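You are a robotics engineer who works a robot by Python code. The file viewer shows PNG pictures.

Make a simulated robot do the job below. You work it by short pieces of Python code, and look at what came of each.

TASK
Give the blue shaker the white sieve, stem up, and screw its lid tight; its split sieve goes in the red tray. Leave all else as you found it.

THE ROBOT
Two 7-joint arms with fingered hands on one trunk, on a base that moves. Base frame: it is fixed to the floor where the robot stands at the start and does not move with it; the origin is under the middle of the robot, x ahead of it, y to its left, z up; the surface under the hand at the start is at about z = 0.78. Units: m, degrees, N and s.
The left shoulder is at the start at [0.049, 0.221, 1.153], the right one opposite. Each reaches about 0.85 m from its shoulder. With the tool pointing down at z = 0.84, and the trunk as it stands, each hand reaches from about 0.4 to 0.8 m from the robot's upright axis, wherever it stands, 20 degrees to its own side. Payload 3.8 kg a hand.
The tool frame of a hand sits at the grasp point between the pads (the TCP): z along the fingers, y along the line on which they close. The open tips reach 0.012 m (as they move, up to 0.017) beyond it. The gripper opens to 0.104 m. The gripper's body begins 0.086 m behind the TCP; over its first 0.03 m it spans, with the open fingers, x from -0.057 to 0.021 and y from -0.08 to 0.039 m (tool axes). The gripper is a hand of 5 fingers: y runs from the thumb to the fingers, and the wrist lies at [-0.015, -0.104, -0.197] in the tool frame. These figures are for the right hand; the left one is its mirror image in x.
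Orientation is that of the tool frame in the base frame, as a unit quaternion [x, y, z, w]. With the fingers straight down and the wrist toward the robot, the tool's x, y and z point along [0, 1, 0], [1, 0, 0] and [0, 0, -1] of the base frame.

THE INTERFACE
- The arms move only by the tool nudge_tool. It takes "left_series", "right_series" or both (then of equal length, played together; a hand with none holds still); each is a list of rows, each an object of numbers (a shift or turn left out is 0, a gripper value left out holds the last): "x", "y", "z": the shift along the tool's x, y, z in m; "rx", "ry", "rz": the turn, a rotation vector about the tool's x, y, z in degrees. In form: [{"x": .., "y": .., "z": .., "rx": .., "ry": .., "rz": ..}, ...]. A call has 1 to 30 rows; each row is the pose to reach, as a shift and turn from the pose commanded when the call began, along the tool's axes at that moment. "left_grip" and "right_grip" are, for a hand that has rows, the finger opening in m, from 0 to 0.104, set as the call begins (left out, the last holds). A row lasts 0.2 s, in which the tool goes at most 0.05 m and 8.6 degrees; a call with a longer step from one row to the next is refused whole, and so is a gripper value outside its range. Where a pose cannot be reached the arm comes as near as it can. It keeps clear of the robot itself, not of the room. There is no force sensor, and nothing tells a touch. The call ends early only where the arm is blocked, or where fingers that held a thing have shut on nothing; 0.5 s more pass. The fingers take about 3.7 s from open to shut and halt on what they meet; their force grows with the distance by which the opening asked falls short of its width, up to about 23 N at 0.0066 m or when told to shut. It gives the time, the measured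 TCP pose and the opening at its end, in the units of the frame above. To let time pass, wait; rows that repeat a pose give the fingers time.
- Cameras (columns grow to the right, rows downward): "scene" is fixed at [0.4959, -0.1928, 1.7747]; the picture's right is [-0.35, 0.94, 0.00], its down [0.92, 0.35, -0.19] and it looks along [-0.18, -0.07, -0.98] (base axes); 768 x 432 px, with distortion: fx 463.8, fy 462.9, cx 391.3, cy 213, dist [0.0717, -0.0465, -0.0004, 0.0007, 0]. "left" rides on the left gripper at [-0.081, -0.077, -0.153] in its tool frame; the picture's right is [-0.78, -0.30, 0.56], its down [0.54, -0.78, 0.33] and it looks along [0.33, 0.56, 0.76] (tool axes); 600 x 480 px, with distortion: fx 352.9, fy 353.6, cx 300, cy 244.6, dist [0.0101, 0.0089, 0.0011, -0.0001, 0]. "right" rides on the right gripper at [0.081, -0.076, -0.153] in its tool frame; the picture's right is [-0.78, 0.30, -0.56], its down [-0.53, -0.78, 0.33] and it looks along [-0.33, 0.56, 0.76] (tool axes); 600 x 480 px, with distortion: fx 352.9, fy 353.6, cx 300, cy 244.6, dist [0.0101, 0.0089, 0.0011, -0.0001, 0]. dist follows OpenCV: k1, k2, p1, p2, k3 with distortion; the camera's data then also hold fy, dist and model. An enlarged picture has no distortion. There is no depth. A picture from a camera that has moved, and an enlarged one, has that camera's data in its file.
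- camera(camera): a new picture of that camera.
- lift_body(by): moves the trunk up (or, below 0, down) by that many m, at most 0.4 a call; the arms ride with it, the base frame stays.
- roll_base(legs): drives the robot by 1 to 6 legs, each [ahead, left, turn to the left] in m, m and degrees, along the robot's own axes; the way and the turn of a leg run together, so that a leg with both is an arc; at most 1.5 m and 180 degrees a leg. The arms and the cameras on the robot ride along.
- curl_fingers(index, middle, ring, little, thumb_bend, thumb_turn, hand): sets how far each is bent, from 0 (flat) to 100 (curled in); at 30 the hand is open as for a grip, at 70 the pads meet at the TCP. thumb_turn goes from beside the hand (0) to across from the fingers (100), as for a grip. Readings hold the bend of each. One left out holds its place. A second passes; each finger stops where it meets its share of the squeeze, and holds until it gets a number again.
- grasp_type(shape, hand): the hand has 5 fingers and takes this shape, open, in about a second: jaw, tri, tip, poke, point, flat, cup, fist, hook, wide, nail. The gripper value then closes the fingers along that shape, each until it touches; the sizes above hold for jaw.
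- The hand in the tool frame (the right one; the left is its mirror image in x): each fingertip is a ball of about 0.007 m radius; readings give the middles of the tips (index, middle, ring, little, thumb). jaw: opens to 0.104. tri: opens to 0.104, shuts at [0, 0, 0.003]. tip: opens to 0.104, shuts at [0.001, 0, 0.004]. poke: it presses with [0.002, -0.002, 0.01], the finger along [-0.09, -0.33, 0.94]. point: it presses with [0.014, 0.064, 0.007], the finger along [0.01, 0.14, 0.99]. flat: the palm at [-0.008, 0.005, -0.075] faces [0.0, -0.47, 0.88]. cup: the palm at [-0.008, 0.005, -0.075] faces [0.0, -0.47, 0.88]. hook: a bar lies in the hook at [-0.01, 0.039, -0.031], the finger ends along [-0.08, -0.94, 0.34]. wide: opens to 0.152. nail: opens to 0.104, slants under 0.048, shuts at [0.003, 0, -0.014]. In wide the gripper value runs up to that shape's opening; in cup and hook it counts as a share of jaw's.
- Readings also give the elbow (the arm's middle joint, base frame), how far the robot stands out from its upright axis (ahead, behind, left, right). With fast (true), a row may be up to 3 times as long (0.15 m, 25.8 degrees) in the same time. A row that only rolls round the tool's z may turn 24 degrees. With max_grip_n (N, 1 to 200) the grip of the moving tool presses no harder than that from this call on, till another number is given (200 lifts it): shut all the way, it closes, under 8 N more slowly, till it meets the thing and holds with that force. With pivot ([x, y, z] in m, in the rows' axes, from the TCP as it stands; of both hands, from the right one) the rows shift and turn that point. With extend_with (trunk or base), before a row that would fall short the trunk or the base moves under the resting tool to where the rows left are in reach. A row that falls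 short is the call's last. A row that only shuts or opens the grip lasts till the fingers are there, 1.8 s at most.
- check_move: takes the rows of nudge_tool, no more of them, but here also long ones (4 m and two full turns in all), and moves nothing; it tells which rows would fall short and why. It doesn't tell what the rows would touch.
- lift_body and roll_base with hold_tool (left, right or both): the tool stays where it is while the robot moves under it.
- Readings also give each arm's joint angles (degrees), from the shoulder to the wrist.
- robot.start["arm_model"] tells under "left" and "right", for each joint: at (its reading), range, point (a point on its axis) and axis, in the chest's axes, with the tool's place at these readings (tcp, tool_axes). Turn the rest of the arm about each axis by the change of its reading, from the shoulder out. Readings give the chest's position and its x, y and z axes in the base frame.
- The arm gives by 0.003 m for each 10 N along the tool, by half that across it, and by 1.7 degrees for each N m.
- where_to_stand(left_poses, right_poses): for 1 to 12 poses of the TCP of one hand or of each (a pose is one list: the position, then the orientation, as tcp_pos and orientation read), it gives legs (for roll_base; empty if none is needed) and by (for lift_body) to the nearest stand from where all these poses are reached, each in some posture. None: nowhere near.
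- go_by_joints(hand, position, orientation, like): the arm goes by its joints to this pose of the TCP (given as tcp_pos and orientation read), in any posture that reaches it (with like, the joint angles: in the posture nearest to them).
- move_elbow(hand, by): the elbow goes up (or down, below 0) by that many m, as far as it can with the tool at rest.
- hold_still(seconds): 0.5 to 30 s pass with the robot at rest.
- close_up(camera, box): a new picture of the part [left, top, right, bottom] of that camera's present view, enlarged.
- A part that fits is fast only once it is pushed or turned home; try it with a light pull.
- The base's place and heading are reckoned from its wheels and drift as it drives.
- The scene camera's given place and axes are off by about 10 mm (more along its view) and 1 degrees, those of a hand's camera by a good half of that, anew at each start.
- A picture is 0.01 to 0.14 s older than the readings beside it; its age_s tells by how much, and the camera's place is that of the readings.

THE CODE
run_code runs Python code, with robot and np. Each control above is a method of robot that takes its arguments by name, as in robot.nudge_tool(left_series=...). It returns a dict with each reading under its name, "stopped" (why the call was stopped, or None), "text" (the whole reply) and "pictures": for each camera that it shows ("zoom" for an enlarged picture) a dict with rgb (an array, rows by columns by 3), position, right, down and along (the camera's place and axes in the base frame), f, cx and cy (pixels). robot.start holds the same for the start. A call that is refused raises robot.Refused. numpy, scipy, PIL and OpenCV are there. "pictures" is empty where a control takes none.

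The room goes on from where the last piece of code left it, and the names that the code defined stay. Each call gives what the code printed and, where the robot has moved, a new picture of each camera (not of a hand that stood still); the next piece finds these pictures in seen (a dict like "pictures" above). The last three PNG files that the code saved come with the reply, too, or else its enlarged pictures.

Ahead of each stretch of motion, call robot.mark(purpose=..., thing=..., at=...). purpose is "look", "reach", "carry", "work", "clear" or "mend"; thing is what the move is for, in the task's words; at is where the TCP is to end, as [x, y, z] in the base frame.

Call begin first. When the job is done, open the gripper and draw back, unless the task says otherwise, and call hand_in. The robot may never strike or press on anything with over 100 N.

Request:
begin()

```text
The code runs in /workdir/runs/start0.
t: 0.0
left_tcp_pos: [0.5369, -0.0115, 1.128]
left_orientation: [0.707, 0.708, -0.001, 0.0]
left_width: 0.1039
left_shape: jaw
left_bend: [30.0, 30.0, 30.0, 30.0, 30.0, 97.0]
left_fingertips: [[-0.0054, 0.0579, 0.0025], [0.0108, 0.0588, 0.0041], [0.0277, 0.0595, -0.0003], [0.0431, 0.0568, -0.0194], [-0.0005, -0.059, 0.0026]]
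left_joint angles: [84.8, 6.6, -45.1, 92.4, 34.9, -115.2, 51.5]
left_elbow: [0.3391, 0.2327, 1.1078]
right_tcp_pos: [0.3929, -0.4402, 1.1114]
right_orientation: [0.706, 0.708, 0.0, -0.001]
right_width: 0.1038
right_shape: jaw
right_bend: [30.0, 30.0, 30.0, 30.0, 30.0, 97.0]
right_fingertips: [[0.0067, 0.0574, 0.0035], [-0.011, 0.0595, 0.004], [-0.0279, 0.0593, -0.0003], [-0.0427, 0.0569, -0.0194], [0.0003, -0.0589, 0.002]]
right_joint angles: [26.8, 57.8, 33.5, 118.5, 67.1, -114.1, 9.1]
right_elbow: [0.1198, -0.4738, 1.0265]
trunk travel left (down, up): [-0.231, 0.226]
robot x, y, heading: [-0.0, 0.0005, -0.3]
stands out: [0.612, 0.319, 0.302, 0.545]
chest position: [0.0089, -0.0006, 1.159]
chest axes: [[0.9909, 0.0, -0.1343], [0.0, 1.0, 0.0001], [0.1343, -0.0001, 0.9909]]
at 0 s; pictures: scene, right, left
```

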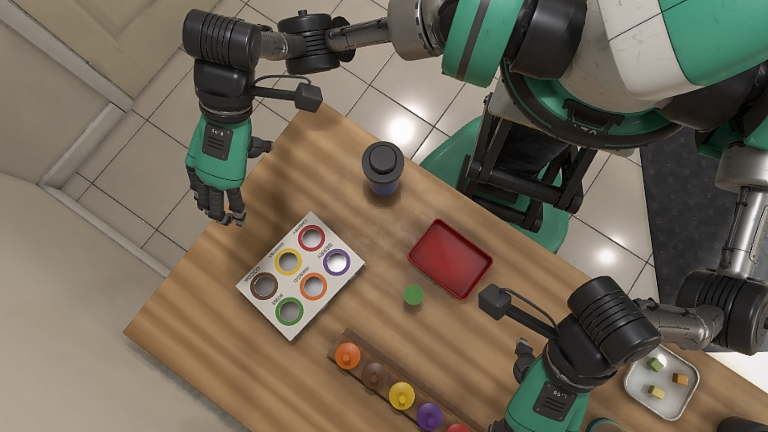

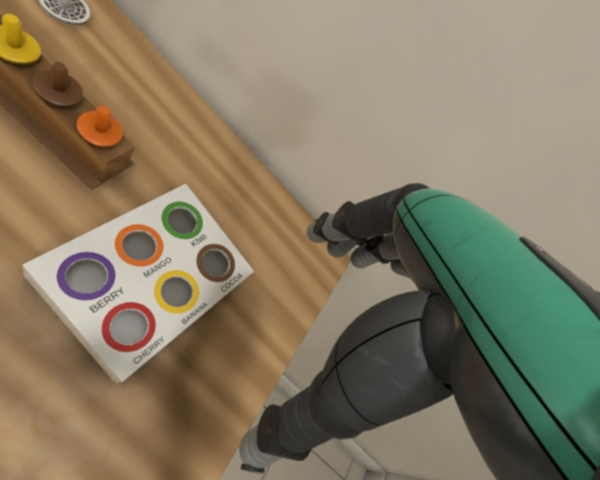

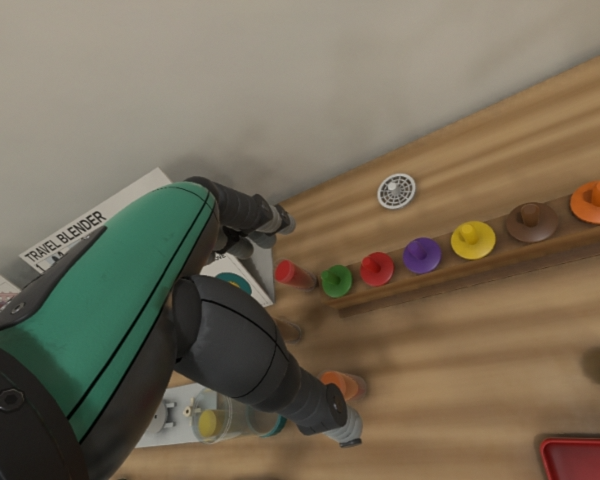

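```python
from PIL import Image
import cv2
print(robot.start.keys())
print(robot.start['arm_model'])
for k,v in robot.start['pictures'].items():
    print(k,{a:b for a,b in v.items() if a!='rgb'})
z1=robot.close_up(camera='scene',box=[335,125,435,215])
z2=robot.close_up(camera='left',box=[350,150,450,230])
z3=robot.close_up(camera='scene',box=[200,80,700,432])
print(z1['text'])
print({a:b for a,b in z1['pictures']['zoom'].items() if a!='rgb'})
```

```text
dict_keys(['stopped', 'text', 't', 'left_tcp_pos', 'left_orientation', 'left_width', 'left_shape', 'left_bend', 'left_fingertips', 'left_joint angles', 'left_elbow', 'right_tcp_pos', 'right_orientation', 'right_width', 'right_shape', 'right_bend', 'right_fingertips', 'right_joint angles', 'right_elbow', 'trunk travel left (down, up)', 'robot x, y, heading', 'stands out', 'chest position', 'chest axes', 'pictures', 'arm_model'])
{'left': {'at': [84.83, 6.59, -45.15, 92.43, 34.93, -115.15, 51.5], 'range': [[-66.0, 170.0], [-23.0, 147.0], [-147.0, 147.0], [2.0, 144.0], [-164.0, 164.0], [-115.0, 115.0], [-172.0, 172.0]], 'point': [[0.0397, 0.1522, 0.0002], [0.0397, 0.2212, 0.0002], [0.1264, 0.2313, -0.0076], [0.3329, 0.2339, -0.0053], [0.373, 0.162, 0.0662], [0.3958, 0.0041, 0.222], [0.4345, 0.0041, 0.1829]], 'axis': [[0.0, -1.0, 0.0001], [0.0898, 0.0001, 0.996], [-0.9894, -0.1147, 0.0892], [0.0169, -0.7007, -0.7132], [-0.1022, 0.7084, -0.6984], [-0.5557, -0.623, -0.5505], [-0.7034, -0.0007, 0.7108]], 'slides': [False, False, False, False, False, False, False], 'tcp': [0.5258, -0.0108, 0.0405], 'tool_axes': [[-0.0009, 1.0, 0.0001], [0.991, 0.0009, 0.134], [0.134, 0.0002, -0.991]]}, 'right': {'at': [26.78, 57.8, 33.55, 118.49, 67.08, -114.06, 9.13], 'range': [[-66.0, 170.0], [-23.0, 147.0], [-147.0, 147.0], [2.0, 144.0], [-164.0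, 164.0], [-115.0, 115.0], [-172.0, 172.0]], 'point': [[0.0397, -0.1519, 0.0002], [0.0397, -0.221, 0.0003], [0.0607, -0.2951, -0.0414], [0.1256, -0.4768, -0.1152], [0.1765, -0.4878, -0.0194], [0.2555, -0.4554, 0.1867], [0.2942, -0.4554, 0.1476]], 'axis': [[0.0, -1.0, 0.0001], [-0.8926, 0.0, -0.4508], [0.2402, -0.8463, -0.4755], [-0.8112, -0.444, 0.3804], [0.354, 0.1449, 0.924], [0.1127, -0.9873, 0.1116], [0.7035, -0.0001, -0.7107]], 'slides': [False, False, False, False, False, False, False], 'tcp': [0.3854, -0.4405, 0.0053], 'tool_axes': [[0.0001, 1.0, 0.0], [0.991, -0.0001, 0.1341], [0.1341, 0.0, -0.991]]}}
scene {'position': array([ 0.4959, -0.1928,  1.7747]), 'right': array([-0.3529,  0.9357,  0.    ]), 'down': array([ 0.918 ,  0.3462, -0.1934]), 'along': array([-0.181 , -0.0683, -0.9811]), 'f': 463.8, 'cx': 391.3, 'cy': 213.0, 'fy': 462.9, 'dist': array([ 0.0717, -0.0465, -0.0004,  0.0007,  0.    ]), 'model': 'radial', 'age_s': 0.046}
right {'position': array([ 0.3152, -0.3601,  1.2648]), 'right': array([ 0.2956, -0.7757,  0.5576]), 'down': array([-0.7769, -0.5349, -0.3321]), 'along': array([ 0.5559, -0.3351, -0.7608]), 'f': 352.9, 'cx': 300.0, 'cy': 244.6, 'fy': 353.6, 'dist': array([ 0.0101,  0.0089,  0.0011, -0.0001,  0.    ]), 'model': 'radial', 'age_s': 0.052}
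left {'position': array([ 0.4587, -0.0912,  1.279 ]), 'right': array([-0.2953, -0.7759, -0.5575]), 'down': array([-0.7765,  0.5349, -0.3332]), 'along': array([ 0.5566,  0.3345, -0.7604]), 'f': 352.9, 'cx': 300.0, 'cy': 244.6, 'fy': 353.6, 'dist': array([ 0.0101,  0.0089,  0.0011, -0.0001,  0.    ]), 'model': 'radial', 'age_s': 0.05}
4.84 times; it has an f, cx and cy of its own
{'position': array([ 0.4959, -0.1928,  1.7747]), 'right': array([-0.3529,  0.9357,  0.    ]), 'down': array([ 0.918 ,  0.3462, -0.1934]), 'along': array([-0.181 , -0.0683, -0.9811]), 'f': 2243.4, 'cx': 414.3, 'cy': 425.4, 'age_s': 0.046}
at 0 s; pictures: 002_zoom.png, 003_zoom.png, 004_zoom.png
```

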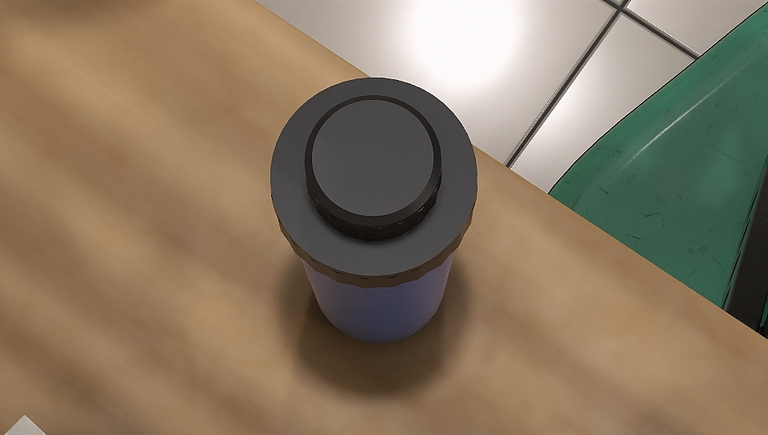

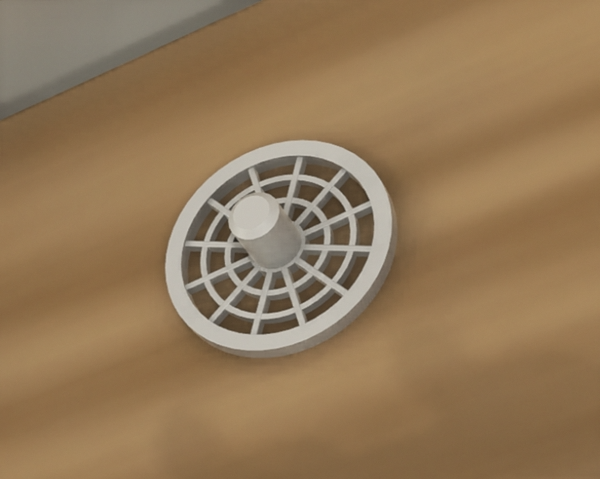

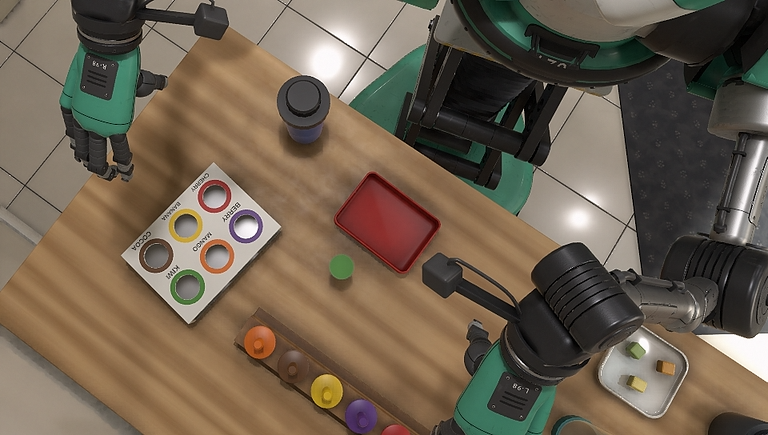

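```python
from scipy.spatial.transform import Rotation as Rot
np.set_printoptions(precision=4,suppress=True,linewidth=150)
def ray(p,u,v):
    f=p['f'];fy=p.get('fy',f)
    if p.get('dist') is not None:
        K=np.array([[f,0,p['cx']],[0,fy,p['cy']],[0,0,1]])
        x,y=cv2.undistortPoints(np.array([[[u,v]]],float),K,np.array(p['dist'],float)).ravel()
    else:
        x=(u-p['cx'])/f;y=(v-p['cy'])/fy
    d=x*np.array(p['right'])+y*np.array(p['down'])+np.array(p['along'])
    return np.array(p['position']),d/np.linalg.norm(d)
def onz(p,u,v,z):
    o,d=ray(p,u,v);return o+d*(z-o[2])/d[2]
def proj(p,P):
    P=np.atleast_2d(P)-np.array(p['position'])
    c=P@np.array([p['right'],p['down'],p['along']]).T
    f=p['f'];fy=p.get('fy',f)
    K=np.array([[f,0,p['cx']],[0,fy,p['cy']],[0,0,1]])
    d=np.array(p['dist'],float) if p.get('dist') is not None else np.zeros(5)
    return cv2.projectPoints(c.reshape(-1,1,3),np.zeros(3),np.zeros(3),K,d)[0].reshape(-1,2)
def tri(*rs):
    A=np.zeros((3,3));b=np.zeros(3)
    for o,d in rs:
        M=np.eye(3)-np.outer(d,d);A+=M;b+=M@o
    P=np.linalg.solve(A,b)
    return P,[np.linalg.norm(np.cross(P-o,d)) for o,d in rs]
def zoom(cam,box):
    return robot.close_up(camera=cam,box=[int(b) for b in box])['pictures']['zoom']
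S0=robot.start['pictures']
Z1=z1['pictures']['zoom'];Z2=z2['pictures']['zoom']
# common points
print('orange top',tri(ray(S0['scene'],346,359),ray(S0['right'],103,111)))
print('box corner',tri(ray(S0['scene'],311,211),ray(S0['right'],118,379)))
print('box corner',tri(ray(S0['scene'],290,340),ray(S0['right'],185,184)))
print('box corner',tri(ray(S0['scene'],236,285),ray(S0['right'],254,271)))
print('table corner',tri(ray(S0['scene'],123,332),ray(S0['right'],352,260)))
print('white sieve',tri(ray(S0['left'],397,191),ray(S0['right'],64,5)))
for z in (0.78,):
    print('sieve',onz(Z2,278,245,z+0.005),np.linalg.norm(onz(Z2,180,315,z)-onz(Z2,378,178,z)))
    print('tray',[onz(S0['scene'],*uv,z+0.01) for uv in [(439,216),(495,259),(462,301),(406,258)]])
    print('green',onz(S0['scene'],413,295,z+0.03))
    print('table',[onz(S0['scene'],*uv,z) for uv in [(123,332),(313,92),(768,410),(252,432)]])
    print('shaker base',onz(Z1,381,343,z),onz(Z1,318,302,z),onz(Z1,444,298,z))
for z in (0.86,0.88,0.9,0.92,0.94,0.96):
    print(z,onz(Z1,374,177,z),np.linalg.norm(onz(Z1,271,177,z)-onz(Z1,477,177,z)),onz(Z1,373,160,z),np.linalg.norm(onz(Z1,305,160,z)-onz(Z1,441,160,z)))
a=zoom('right',[20,0,140,96]); b=zoom('scene',[380,205,520,320]); c=zoom('left',[130,230,430,470])
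```

```text
orange top (array([ 0.6184, -0.2337,  0.8497]), [np.float64(0.0047872020865622695), np.float64(0.004787202086562276)])
box corner (array([ 0.3656, -0.4251,  0.7667]), [np.float64(0.006384293074374195), np.float64(0.006384293074374047)])
box corner (array([ 0.6332, -0.3581,  0.7918]), [np.float64(0.0030398987557492896), np.float64(0.003039898755749322)])
box corner (array([ 0.5722, -0.5127,  0.7844]), [np.float64(0.0007469109473451969), np.float64(0.0007469109473449616)])
table corner (array([ 0.7484, -0.716 ,  0.7339]), [np.float64(0.005385007780332949), np.float64(0.00538500778033285)])
white sieve (array([ 0.8077, -0.0654,  0.764 ]), [np.float64(0.0045353648839197075), np.float64(0.0045353648839196025)])
sieve [ 0.7991 -0.0672  0.785 ] 0.06291374883703815
tray [array([ 0.2841, -0.1626,  0.79  ]), array([ 0.3298, -0.0213,  0.79  ]), array([ 0.4371, -0.0581,  0.79  ]), array([ 0.3945, -0.1978,  0.79  ])]
green [ 0.4625 -0.1581  0.81  ]
table [array([ 0.7382, -0.6873,  0.78  ]), array([ 0.111 , -0.5296,  0.78  ]), array([0.4215, 0.5698, 0.78  ]), array([ 0.8215, -0.3635,  0.78  ])]
shaker base [ 0.282  -0.2897  0.78  ] [ 0.2741 -0.3235  0.78  ] [ 0.2521 -0.2703  0.78  ]
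0.86 [ 0.2325 -0.3105  0.86  ] 0.08752375327558293 [ 0.2257 -0.3135  0.86  ] 0.0578710473729266
0.88 [ 0.2383 -0.3079  0.88  ] 0.08561003832476671 [ 0.2316 -0.3109  0.88  ] 0.056605691575989325
0.9 [ 0.2441 -0.3053  0.9   ] 0.08369632337395044 [ 0.2375 -0.3083  0.9   ] 0.05534033577905201
0.92 [ 0.2498 -0.3027  0.92  ] 0.08178260842313415 [ 0.2434 -0.3056  0.92  ] 0.05407497998211475
0.94 [ 0.2556 -0.3002  0.94  ] 0.07986889347231782 [ 0.2493 -0.303   0.94  ] 0.052809624185177394
0.96 [ 0.2613 -0.2976  0.96  ] 0.07795517852150156 [ 0.2552 -0.3003  0.96  ] 0.05154426838824019
at 0 s; pictures: 005_zoom.png, 006_zoom.png, 007_zoom.png
```

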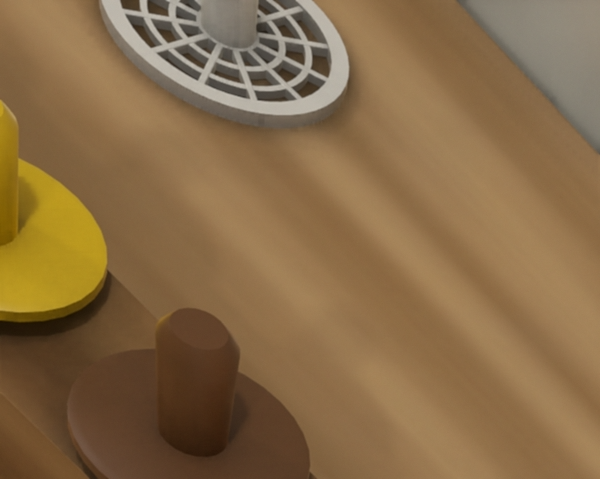

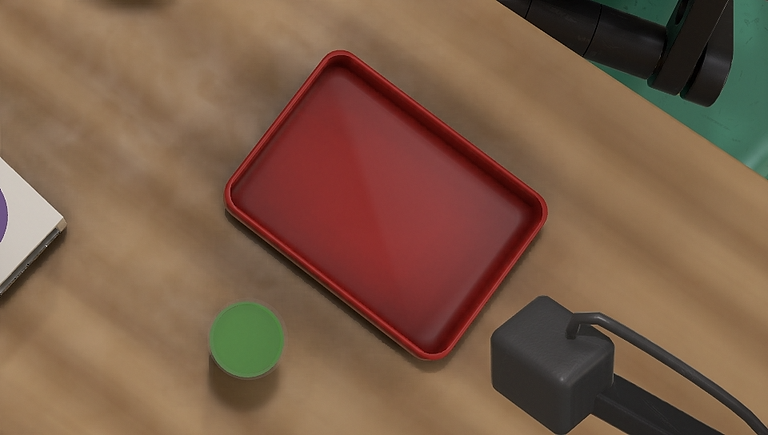

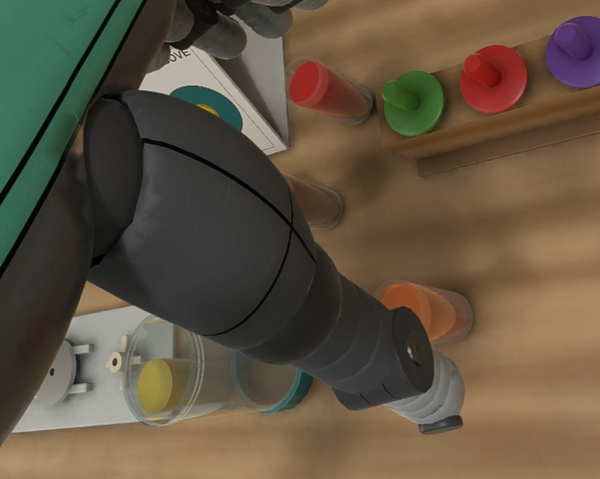

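```python
from scipy.optimize import least_squares
AM=robot.start['arm_model']
def rotm(a,th):
    K=np.array([[0,-a[2],a[1]],[a[2],0,-a[0]],[-a[1],a[0],0]])
    return np.eye(3)+np.sin(th)*K+(1-np.cos(th))*K@K
AMn={h:dict(at=np.array(AM[h]['at']),pt=np.array(AM[h]['point']),ax=np.array([np.array(a)/np.linalg.norm(a) for a in AM[h]['axis']]),tcp=np.array(AM[h]['tcp']),R=np.array(AM[h]['tool_axes']).T,rg=np.array(AM[h]['range'])) for h in AM}
def fk(h,q):
    m=AMn[h];R=np.eye(3);t=np.zeros(3);pts=[];axs=[]
    for i in range(7):
        pts.append(R@m['pt'][i]+t);axs.append(R@m['ax'][i])
        Ri=rotm(m['ax'][i],np.radians(q[i]-m['at'][i]));ti=m['pt'][i]-Ri@m['pt'][i]
        t=R@ti+t;R=R@Ri
    return R@m['tcp']+t,R@m['R'],np.array(pts),np.array(axs)
def ik(h,p,R,q0,it=60,marg=3):
    m=AMn[h];q=np.array(q0,float);lo=m['rg'][:,0]+marg;hi=m['rg'][:,1]-marg;mid=(lo+hi)/2;hw=(hi-lo)/2
    for k in range(it):
        pp,RR,pts,axs=fk(h,q)
        e=np.r_[p-pp,0.3*Rot.from_matrix(R@RR.T).as_rotvec()]
        if np.linalg.norm(e)<3e-4 and k>3: break
        J=np.r_[np.cross(axs,pp-pts).T,0.3*axs.T]
        s=(q-mid)/hw
        W=np.diag(1/(1+30*s**12))
        Ji=W@J.T@np.linalg.inv(J@W@J.T+1e-5*np.eye(6))
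        dq=Ji@e
        if k<it-15: dq+=(np.eye(7)-Ji@J)@(-0.15*s**5)
        dq=np.degrees(dq);dq*=min(1,15/np.abs(dq).max())
        q=np.clip(q+dq,lo,hi)
    return q,np.linalg.norm(e)
def Rz(d): return Rot.from_euler('z',d,degrees=True).as_matrix()
Rdown=np.array([[0,1,0],[1,0,0],[0,0,-1.]]).T
def Rd(yaw): return Rz(yaw)@Rdown
def Rside_left(hd): # tool z heading hd, x down
    return Rz(hd)@np.array([[0,0,-1.],[0,1,0],[1,0,0]]).T
Cp=np.array(robot.start['chest position']);CR=np.array(robot.start['chest axes']).T
def tochest(p,R,base,dz=0,Cp=Cp,CR=CR):
    B=Rz(base[2]);c=B@(Cp+[0,0,dz])+[base[0],base[1],0];C=B@CR
    return C.T@(np.array(p)-c),C.T@R
def yawrange(h,p,base,dz):
    q0=[20,50,20,100,50,-80,0]
    y0=base[2]+(40 if h=='right' else -40)
    q,e=ik(h,*tochest(p,Rd(y0),base,dz),q0,150)
    if e>2e-3: return None
    out=[]
    for s in (-1,1):
        qq=q.copy();y=y0
        while abs(y-y0)<300:
            q2,e=ik(h,*tochest(p,Rd(y+s*10),base,dz),qq)
            if e>2e-3 or np.abs(q2-qq).max()>45: break
            qq=q2;y+=s*10
        out.append(y-base[2])
    return out
for dz in (0,0.1,0.2):
  for x in (0.33,0.38,0.43,0.48):
    print(dz,x,[(y,yawrange('right',[x,y,0.945],[0,0,0],dz)) for y in (-0.25,-0.16,-0.08,0)])
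```

```text
0 0.33 [(-0.25, None), (-0.16, None), (-0.08, None), (0, None)]
0 0.38 [(-0.25, [30, 220]), (-0.16, None), (-0.08, [40, 250]), (0, [-110, 250])]
0 0.43 [(-0.25, [-110, 220]), (-0.16, [-110, 230]), (-0.08, [-110, 230]), (0, [-110, 230])]
0 0.48 [(-0.25, [-130, 200]), (-0.16, [-120, 210]), (-0.08, [-120, 220]), (0, [-120, 220])]
0.1 0.33 [(-0.25, None), (-0.16, None), (-0.08, None), (0, [-50, 260])]
0.1 0.38 [(-0.25, [10, 230]), (-0.16, [30, 240]), (-0.08, [-60, 250]), (0, [-40, 250])]
0.1 0.43 [(-0.25, [-100, 220]), (-0.16, [-90, 230]), (-0.08, [-100, 230]), (0, [-100, 240])]
0.1 0.48 [(-0.25, [-110, 200]), (-0.16, [-110, 210]), (-0.08, [-110, 220]), (0, [-110, 220])]
0.2 0.33 [(-0.25, [-110, 240]), (-0.16, [-90, 260]), (-0.08, [-80, 260]), (0, [-70, 260])]
0.2 0.38 [(-0.25, [-110, 230]), (-0.16, [-90, 240]), (-0.08, [-80, 250]), (0, [-70, 250])]
0.2 0.43 [(-0.25, [-110, 210]), (-0.16, [-90, 220]), (-0.08, [-80, 230]), (0, [-70, 230])]
0.2 0.48 [(-0.25, [-120, 200]), (-0.16, [-100, 210]), (-0.08, [-80, 210]), (0, [-70, 180])]
at 0 s; pictures: none, as the robot has not moved
```

```python
def quat(R): return [float(v) for v in Rot.from_matrix(R).as_quat()]
def pose(p,R): return [float(v) for v in p]+quat(R)
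sh=np.array([0.255,-0.30])
for hd in (-70,-90,-110):
    r=robot.where_to_stand(left_poses=[pose([*sh,0.86],Rside_left(hd))],right_poses=[pose([*sh,0.945],Rd(y)) for y in (-60,0,60,120)])
    print(hd,r['text'])
r=robot.where_to_stand(left_poses=[pose([*sh,0.86],Rside_left(-100)),pose([0.8,-0.067,0.80],Rd(-20)),pose([*sh,0.95],Rd(-70))],right_poses=[pose([*sh,0.945],Rd(y)) for y in (-60,0,60,120)])
print(r['text'])
for p in ([0.8,-0.067,0.80],[0.89,0.27,0.8],[0.84,0.2,0.8],[0.8,0.2,0.8]):
    print(p,robot.where_to_stand(left_poses=[pose(p,Rd(0))])['text'])
for dz in (-0.05,0,0.1):
  for hd in (-50,-70,-90,-110):
    q,e=ik('left',*tochest([0.43,-0.10,0.86],Rside_left(hd),[0,0,0],dz),[20,30,0,90,0,0,0],150)
    print(dz,hd,q.round(0),round(e,4),CR@fk('left',q)[2][3]+Cp+[0,0,dz])
```

```text
-70 legs: [[-0.15, -0.075, 0.0]]
by: -0.2
-90 legs: [[-0.15, -0.075, 0.0]]
by: 0.0
-110 legs: [[-0.075, 0.0, 0.0], [0.0, 0.0, -15.0]]
by: 0.0
legs: [[0.0, 0.075, 0.0], [0.0, 0.0, -30.0]]
by: -0.2
[0.8, -0.067, 0.8] legs: [[0.075, 0.0, 0.0], [0.0, 0.0, -30.0]]
by: -0.1
[0.89, 0.27, 0.8] legs: [[0.075, 0.0, 0.0], [0.0, 0.0, -30.0]]
by: -0.1
[0.84, 0.2, 0.8] legs: [[0.075, 0.0, 0.0], [0.0, 0.0, -30.0]]
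by: -0.1
[0.8, 0.2, 0.8] legs: [[0.075, 0.0, 0.0], [0.0, 0.0, -15.0]]
by: -0.1
-0.05 -50 [-13.  -2. -42. 113.  93.  26. -20.] 0.0003 [-0.0331  0.1898  0.8236]
-0.05 -70 [-13.  -3. -29. 116.  32. -12.  46.] 0.0001 [-0.0321  0.1915  0.8231]
-0.05 -90 [  3.  14. -31. 112.  73. -21.  29.] 0.0001 [0.0518 0.2781 0.8161]
-0.05 -110 [ 18.  19. -33.  99. 102. -39.  12.] 0.0 [0.1226 0.2993 0.8311]
0 -50 [-13.  -3. -39. 105.  74.  24.   0.] 0.0002 [-0.0345  0.187   0.8743]
0 -70 [-10.   4. -32. 108.  48.  -2.  36.] 0.0001 [-0.0149  0.223   0.8672]
0 -90 [  6.  18. -36. 103. 100. -15.   3.] 0.0 [0.0618 0.2929 0.8697]
0 -110 [ 17.  17. -34.  91. 110. -40.  -1.] 0.0002 [0.1184 0.2902 0.8775]
0.1 -50 [ -9.  -5. -36.  83.  43.  30.  36.] 0.0002 [-0.0125  0.1771  0.97  ]
0.1 -70 [  6.  15. -49.  86.  52.  22.  48.] 0.0 [0.0565 0.2748 0.9655]
0.1 -90 [ 37.  29. -84.  81.  59.  30.  72.] 0.0 [0.1848 0.337  1.0216]
0.1 -110 [ 18.   9. -32.  68. 120. -49. -24.] 0.0001 [0.1246 0.2511 0.9721]
at 0 s; pictures: scene
```

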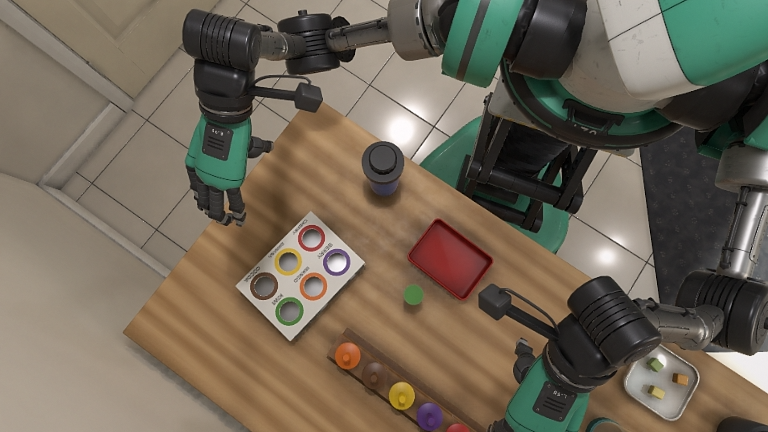

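```python
ST=dict(robot.start)
def upd(r):
    for k,v in r.items():
        if k!='pictures': ST[k]=v
    return r
def P(h): return np.array(ST[h+'_tcp_pos'],float)
def RR(h): return Rot.from_quat(ST[h+'_orientation']).as_matrix()
def full(cam,n=3):
    W,H=(768,432) if cam=='scene' else (600,480)
    base=robot.camera(camera=cam)['pictures'][cam]
    f=base['f']*n;cx=base['cx']*n;cy=base['cy']*n
    img=np.zeros((H*n,W*n,3),np.uint8)
    w,h=W//n,H//n
    for x0 in np.linspace(0,W-w,n+1):
        for y0 in np.linspace(0,H-h,n+1):
            z=zoom(cam,[x0,y0,x0+w,y0+h]);s=f/z['f']
            M=np.array([[s,0,cx-s*z['cx']],[0,s,cy-s*z['cy']]])
            t=cv2.warpAffine(z['rgb'],M,(W*n,H*n));m=cv2.warpAffine(np.full(z['rgb'].shape[:2],255,np.uint8),M,(W*n,H*n))
            img[m==255]=t[m==255]
    d=dict(rgb=img,f=f,cx=cx,cy=cy,cam=cam,**{k:base[k] for k in('position','right','down','along')})
    if cam!='scene': d['tp']=P(cam);d['tR']=RR(cam)
    return d
import time
t0=time.time()
V={}
for c in('scene','left','right'): V[c+'0']=full(c,2)
print(time.time()-t0)
robot.mark(purpose='reach',thing='blue shaker',at=[0.255,-0.30,0.87])
r=upd(robot.roll_base(legs=[[-0.09,-0.067,-20]]))
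print(r['text'])
Image.fromarray(V['scene0']['rgb']).save('s0.png')
```

```text
11.33936095237732
t: 2.1
left_tcp_pos: [0.4017, -0.2395, 1.1281]
left_orientation: [0.817, 0.577, -0.001, -0.001]
left_width: 0.1039
left_shape: jaw
left_bend: [30.0, 30.0, 30.0, 30.0, 30.0, 97.0]
left_fingertips: [[-0.0054, 0.0579, 0.0025], [0.0108, 0.0588, 0.0041], [0.0277, 0.0595, -0.0003], [0.0431, 0.0568, -0.0194], [-0.0005, -0.059, 0.0026]]
left_joint angles: [84.8, 6.6, -45.2, 92.4, 34.9, -115.1, 51.5]
left_elbow: [0.2941, 0.0571, 1.1069]
right_tcp_pos: [0.1226, -0.5962, 1.1106]
right_orientation: [0.817, 0.576, 0.0, 0.0]
right_width: 0.1038
right_shape: jaw
right_bend: [30.0, 30.0, 30.0, 30.0, 30.0, 97.0]
right_fingertips: [[0.0067, 0.0574, 0.0035], [-0.011, 0.0595, 0.004], [-0.0279, 0.0593, -0.0003], [-0.0427, 0.0569, -0.0194], [0.0003, -0.0589, 0.002]]
right_joint angles: [26.8, 57.8, 33.5, 118.4, 67.1, -114.0, 9.1]
right_elbow: [-0.1473, -0.5362, 1.0277]
trunk travel left (down, up): [-0.231, 0.226]
robot x, y, heading: [-0.1001, -0.0486, -19.7]
stands out: [0.613, 0.382, 0.339, 0.545]
chest position: [-0.0907, -0.0533, 1.1573]
chest axes: [[0.9335, -0.3323, -0.1348], [0.3353, 0.9421, -0.0004], [0.1271, -0.0448, 0.9909]]
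at 2 s; pictures: scene, right, left, s0.png
```

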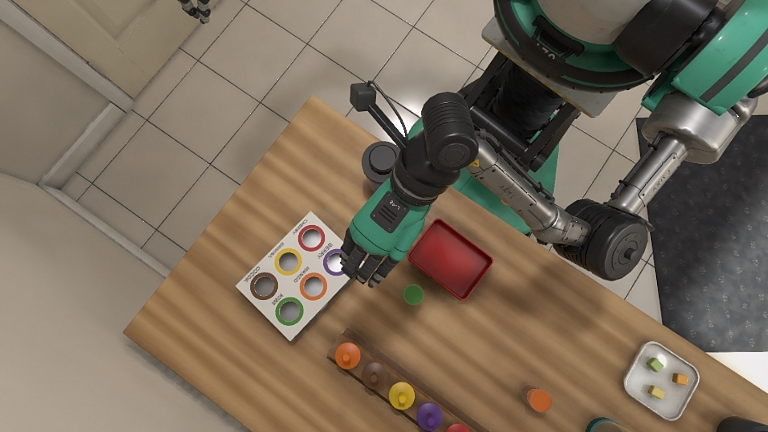

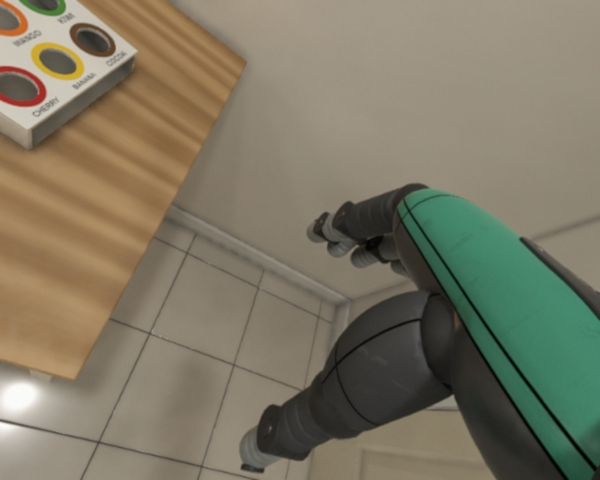

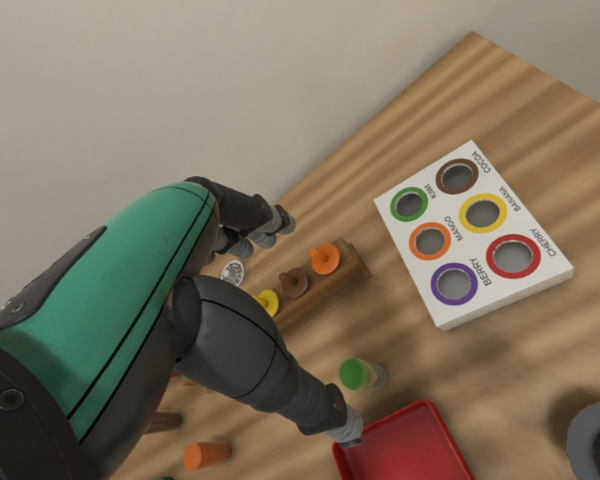

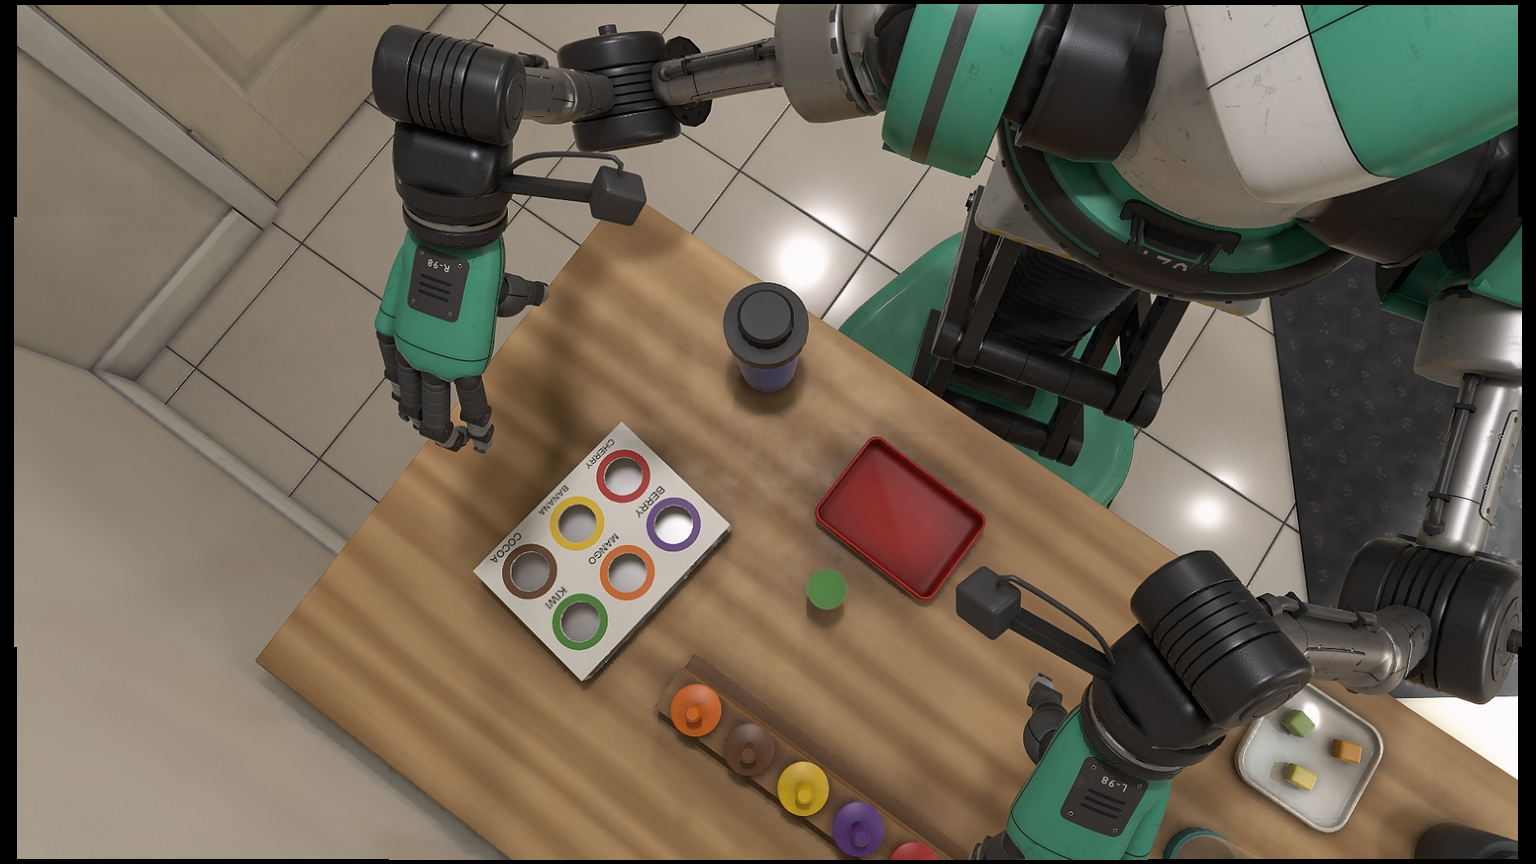

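```python
for c in('scene','left','right'): V[c+'1']=full(c,2)
Image.fromarray(V['left1']['rgb']).save('l1.png')
Image.fromarray(V['right1']['rgb']).save('r1.png')
Image.fromarray(V['right0']['rgb']).save('r0.png')
```

```text
at 2 s; pictures: l1.png, r1.png, r0.png
```

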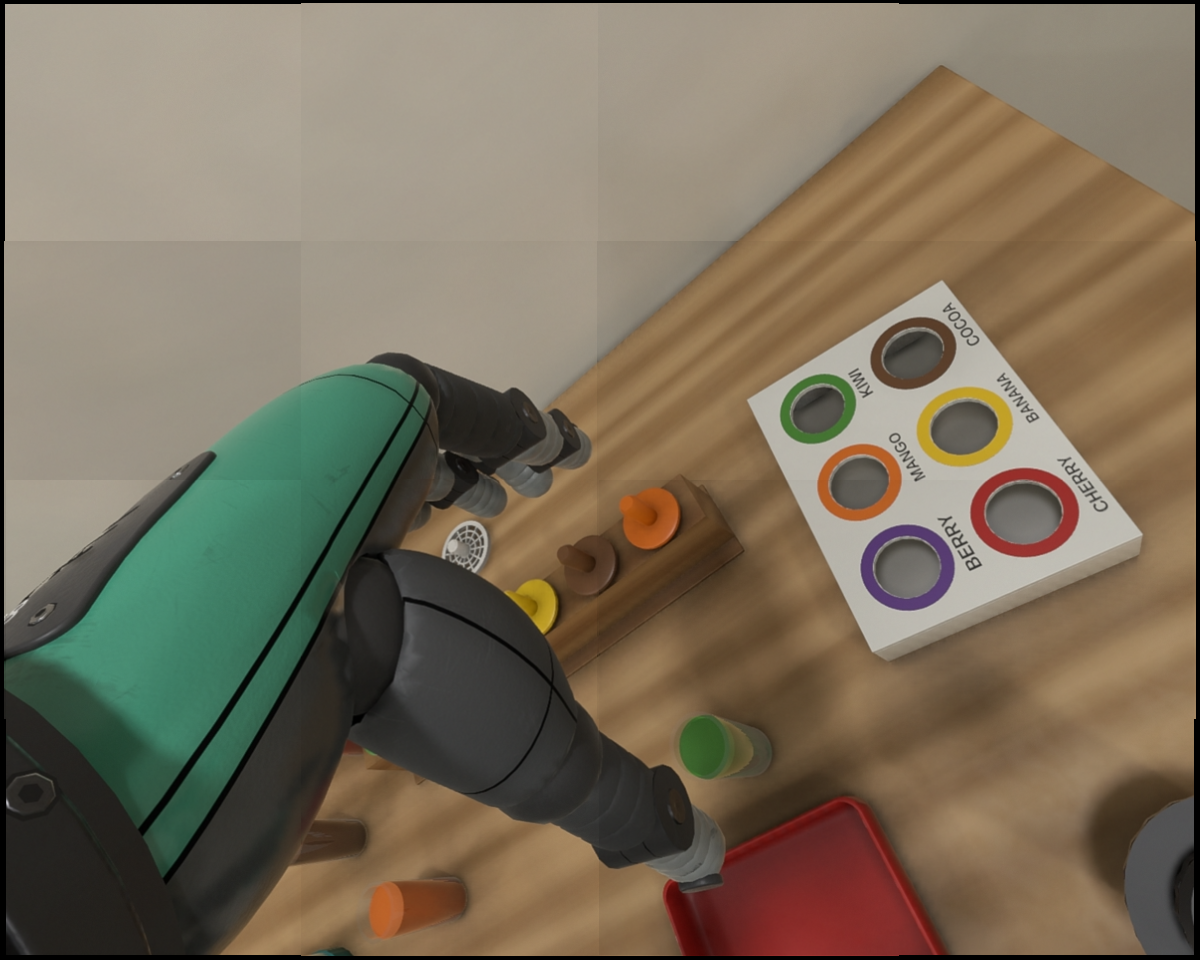

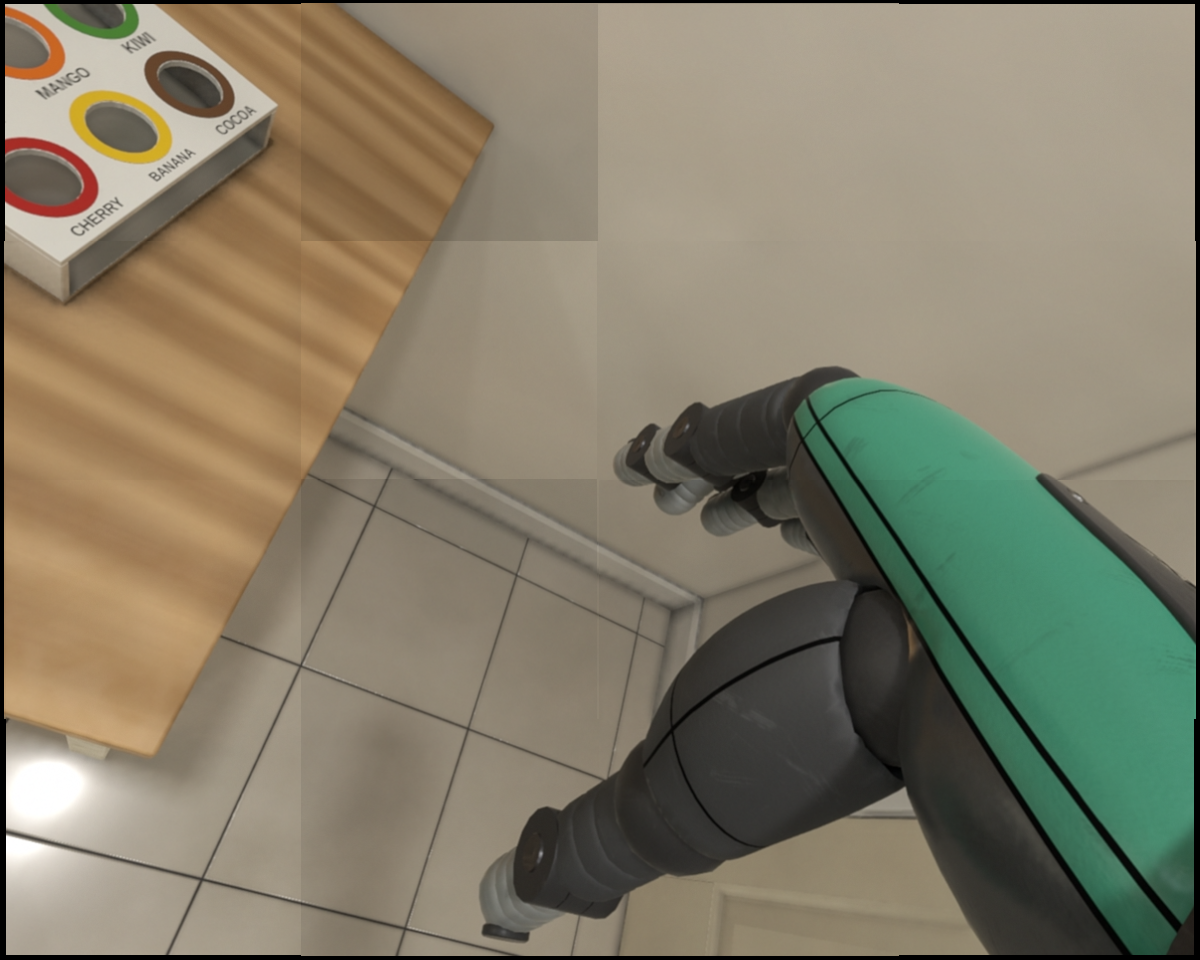

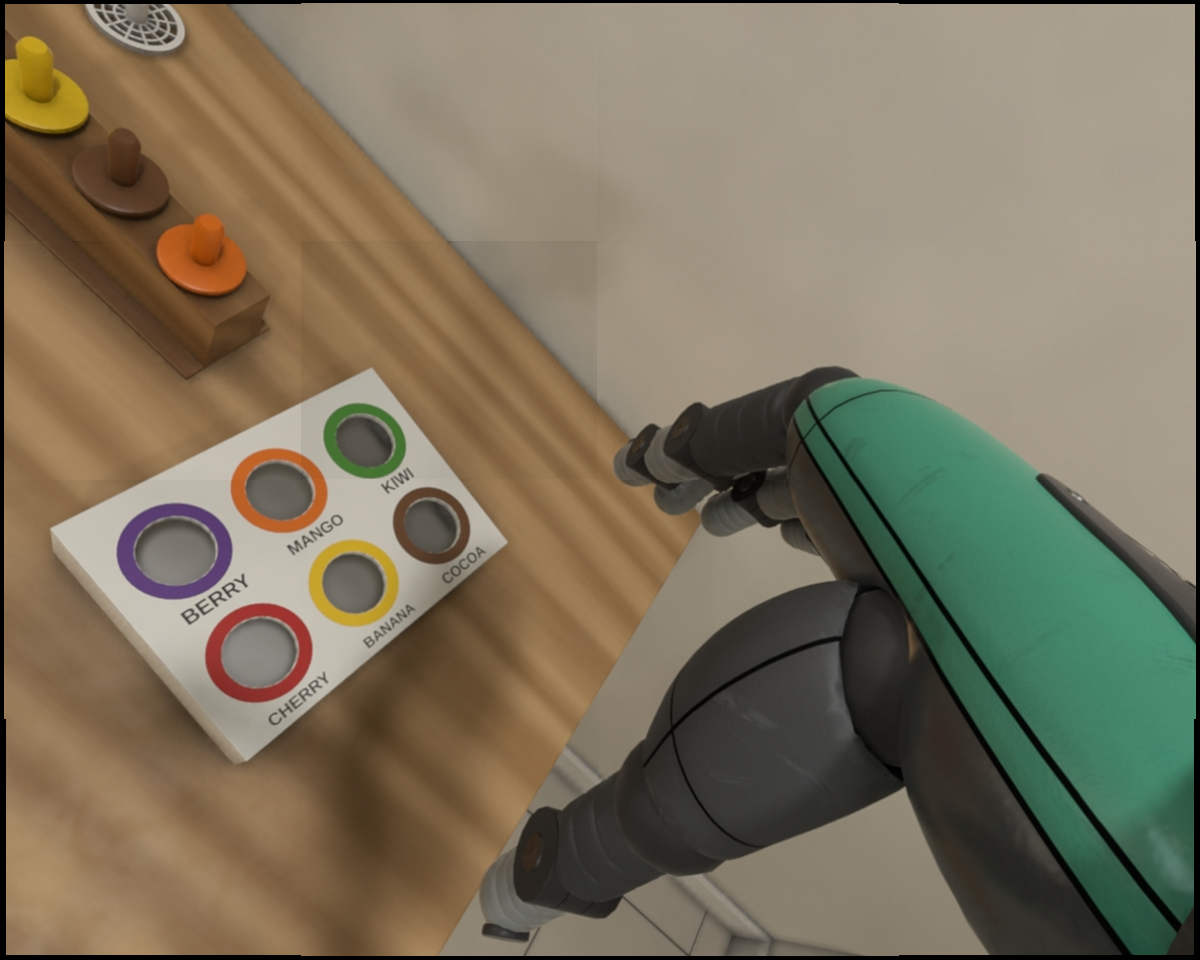

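```python
Image.fromarray(V['left0']['rgb']).save('l0.png')
for h in('left','right'):
    v=V[h+'1'];print(h,proj(v,v['tp']+np.array(ST[h+'_fingertips'])@v['tR'].T))
    print(v['tR'].T@(v['position']-v['tp']))
```

```text
left [[557.045  447.0374]
 [520.8279 475.1045]
 [472.7314 497.0975]
 [395.1554 510.3826]
 [680.2176 858.1212]]
[-0.0813 -0.0772 -0.1509]
right [[633.55   454.1771]
 [676.233  480.2888]
 [723.046  504.3889]
 [798.4393 516.4349]
 [516.4233 862.2837]]
[ 0.0822 -0.0758 -0.1543]
at 2 s; pictures: l0.png
```

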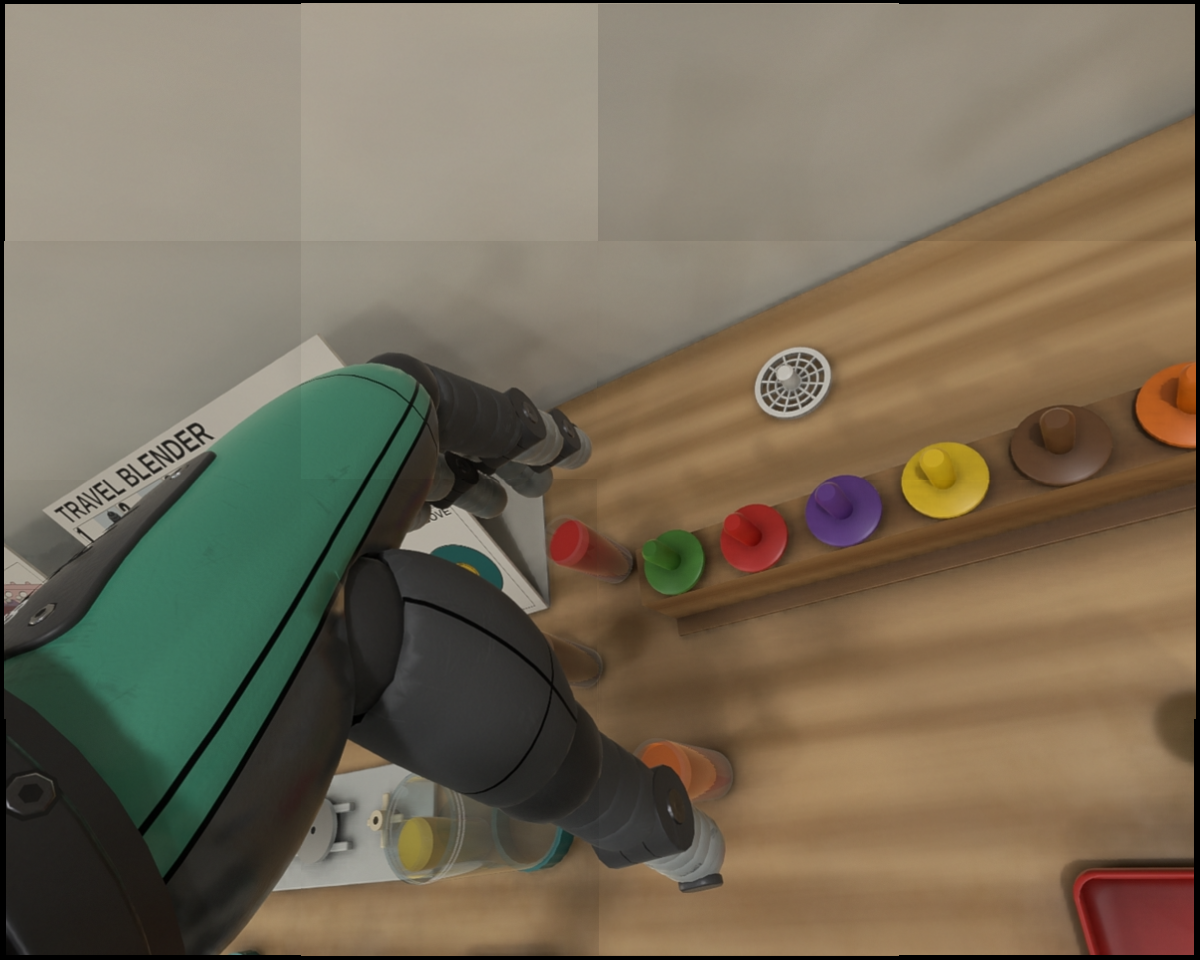

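```python
def hz(cam,box):
    z=zoom(cam,box);z['cam']=cam
    if cam!='scene': z['tp']=P(cam);z['tR']=RR(cam)
    return z
V['lf']=hz('left',[200,190,305,274]);V['lt']=hz('left',[280,375,385,459])
V['rf']=hz('right',[295,195,400,279]);V['rt']=hz('right',[215,395,320,479])
ims=[]
for k in('lf','lt','rf','rt'):
    v=V[k];im=v['rgb'].copy()
    T=v['tp']+np.array(ST[v['cam']+'_fingertips'])@v['tR'].T
    for t,uv in zip(T,proj(v,T)):
        cv2.circle(im,tuple(int(a) for a in uv),int(0.007*v['f']/((t-v['position'])@v['along'])),(255,0,0),1)
    ims.append(im[:478,:598])
Image.fromarray(np.vstack([np.hstack(ims[:2]),np.hstack(ims[2:])])).save('f.png')
```

```text
at 2 s; pictures: f.png
```

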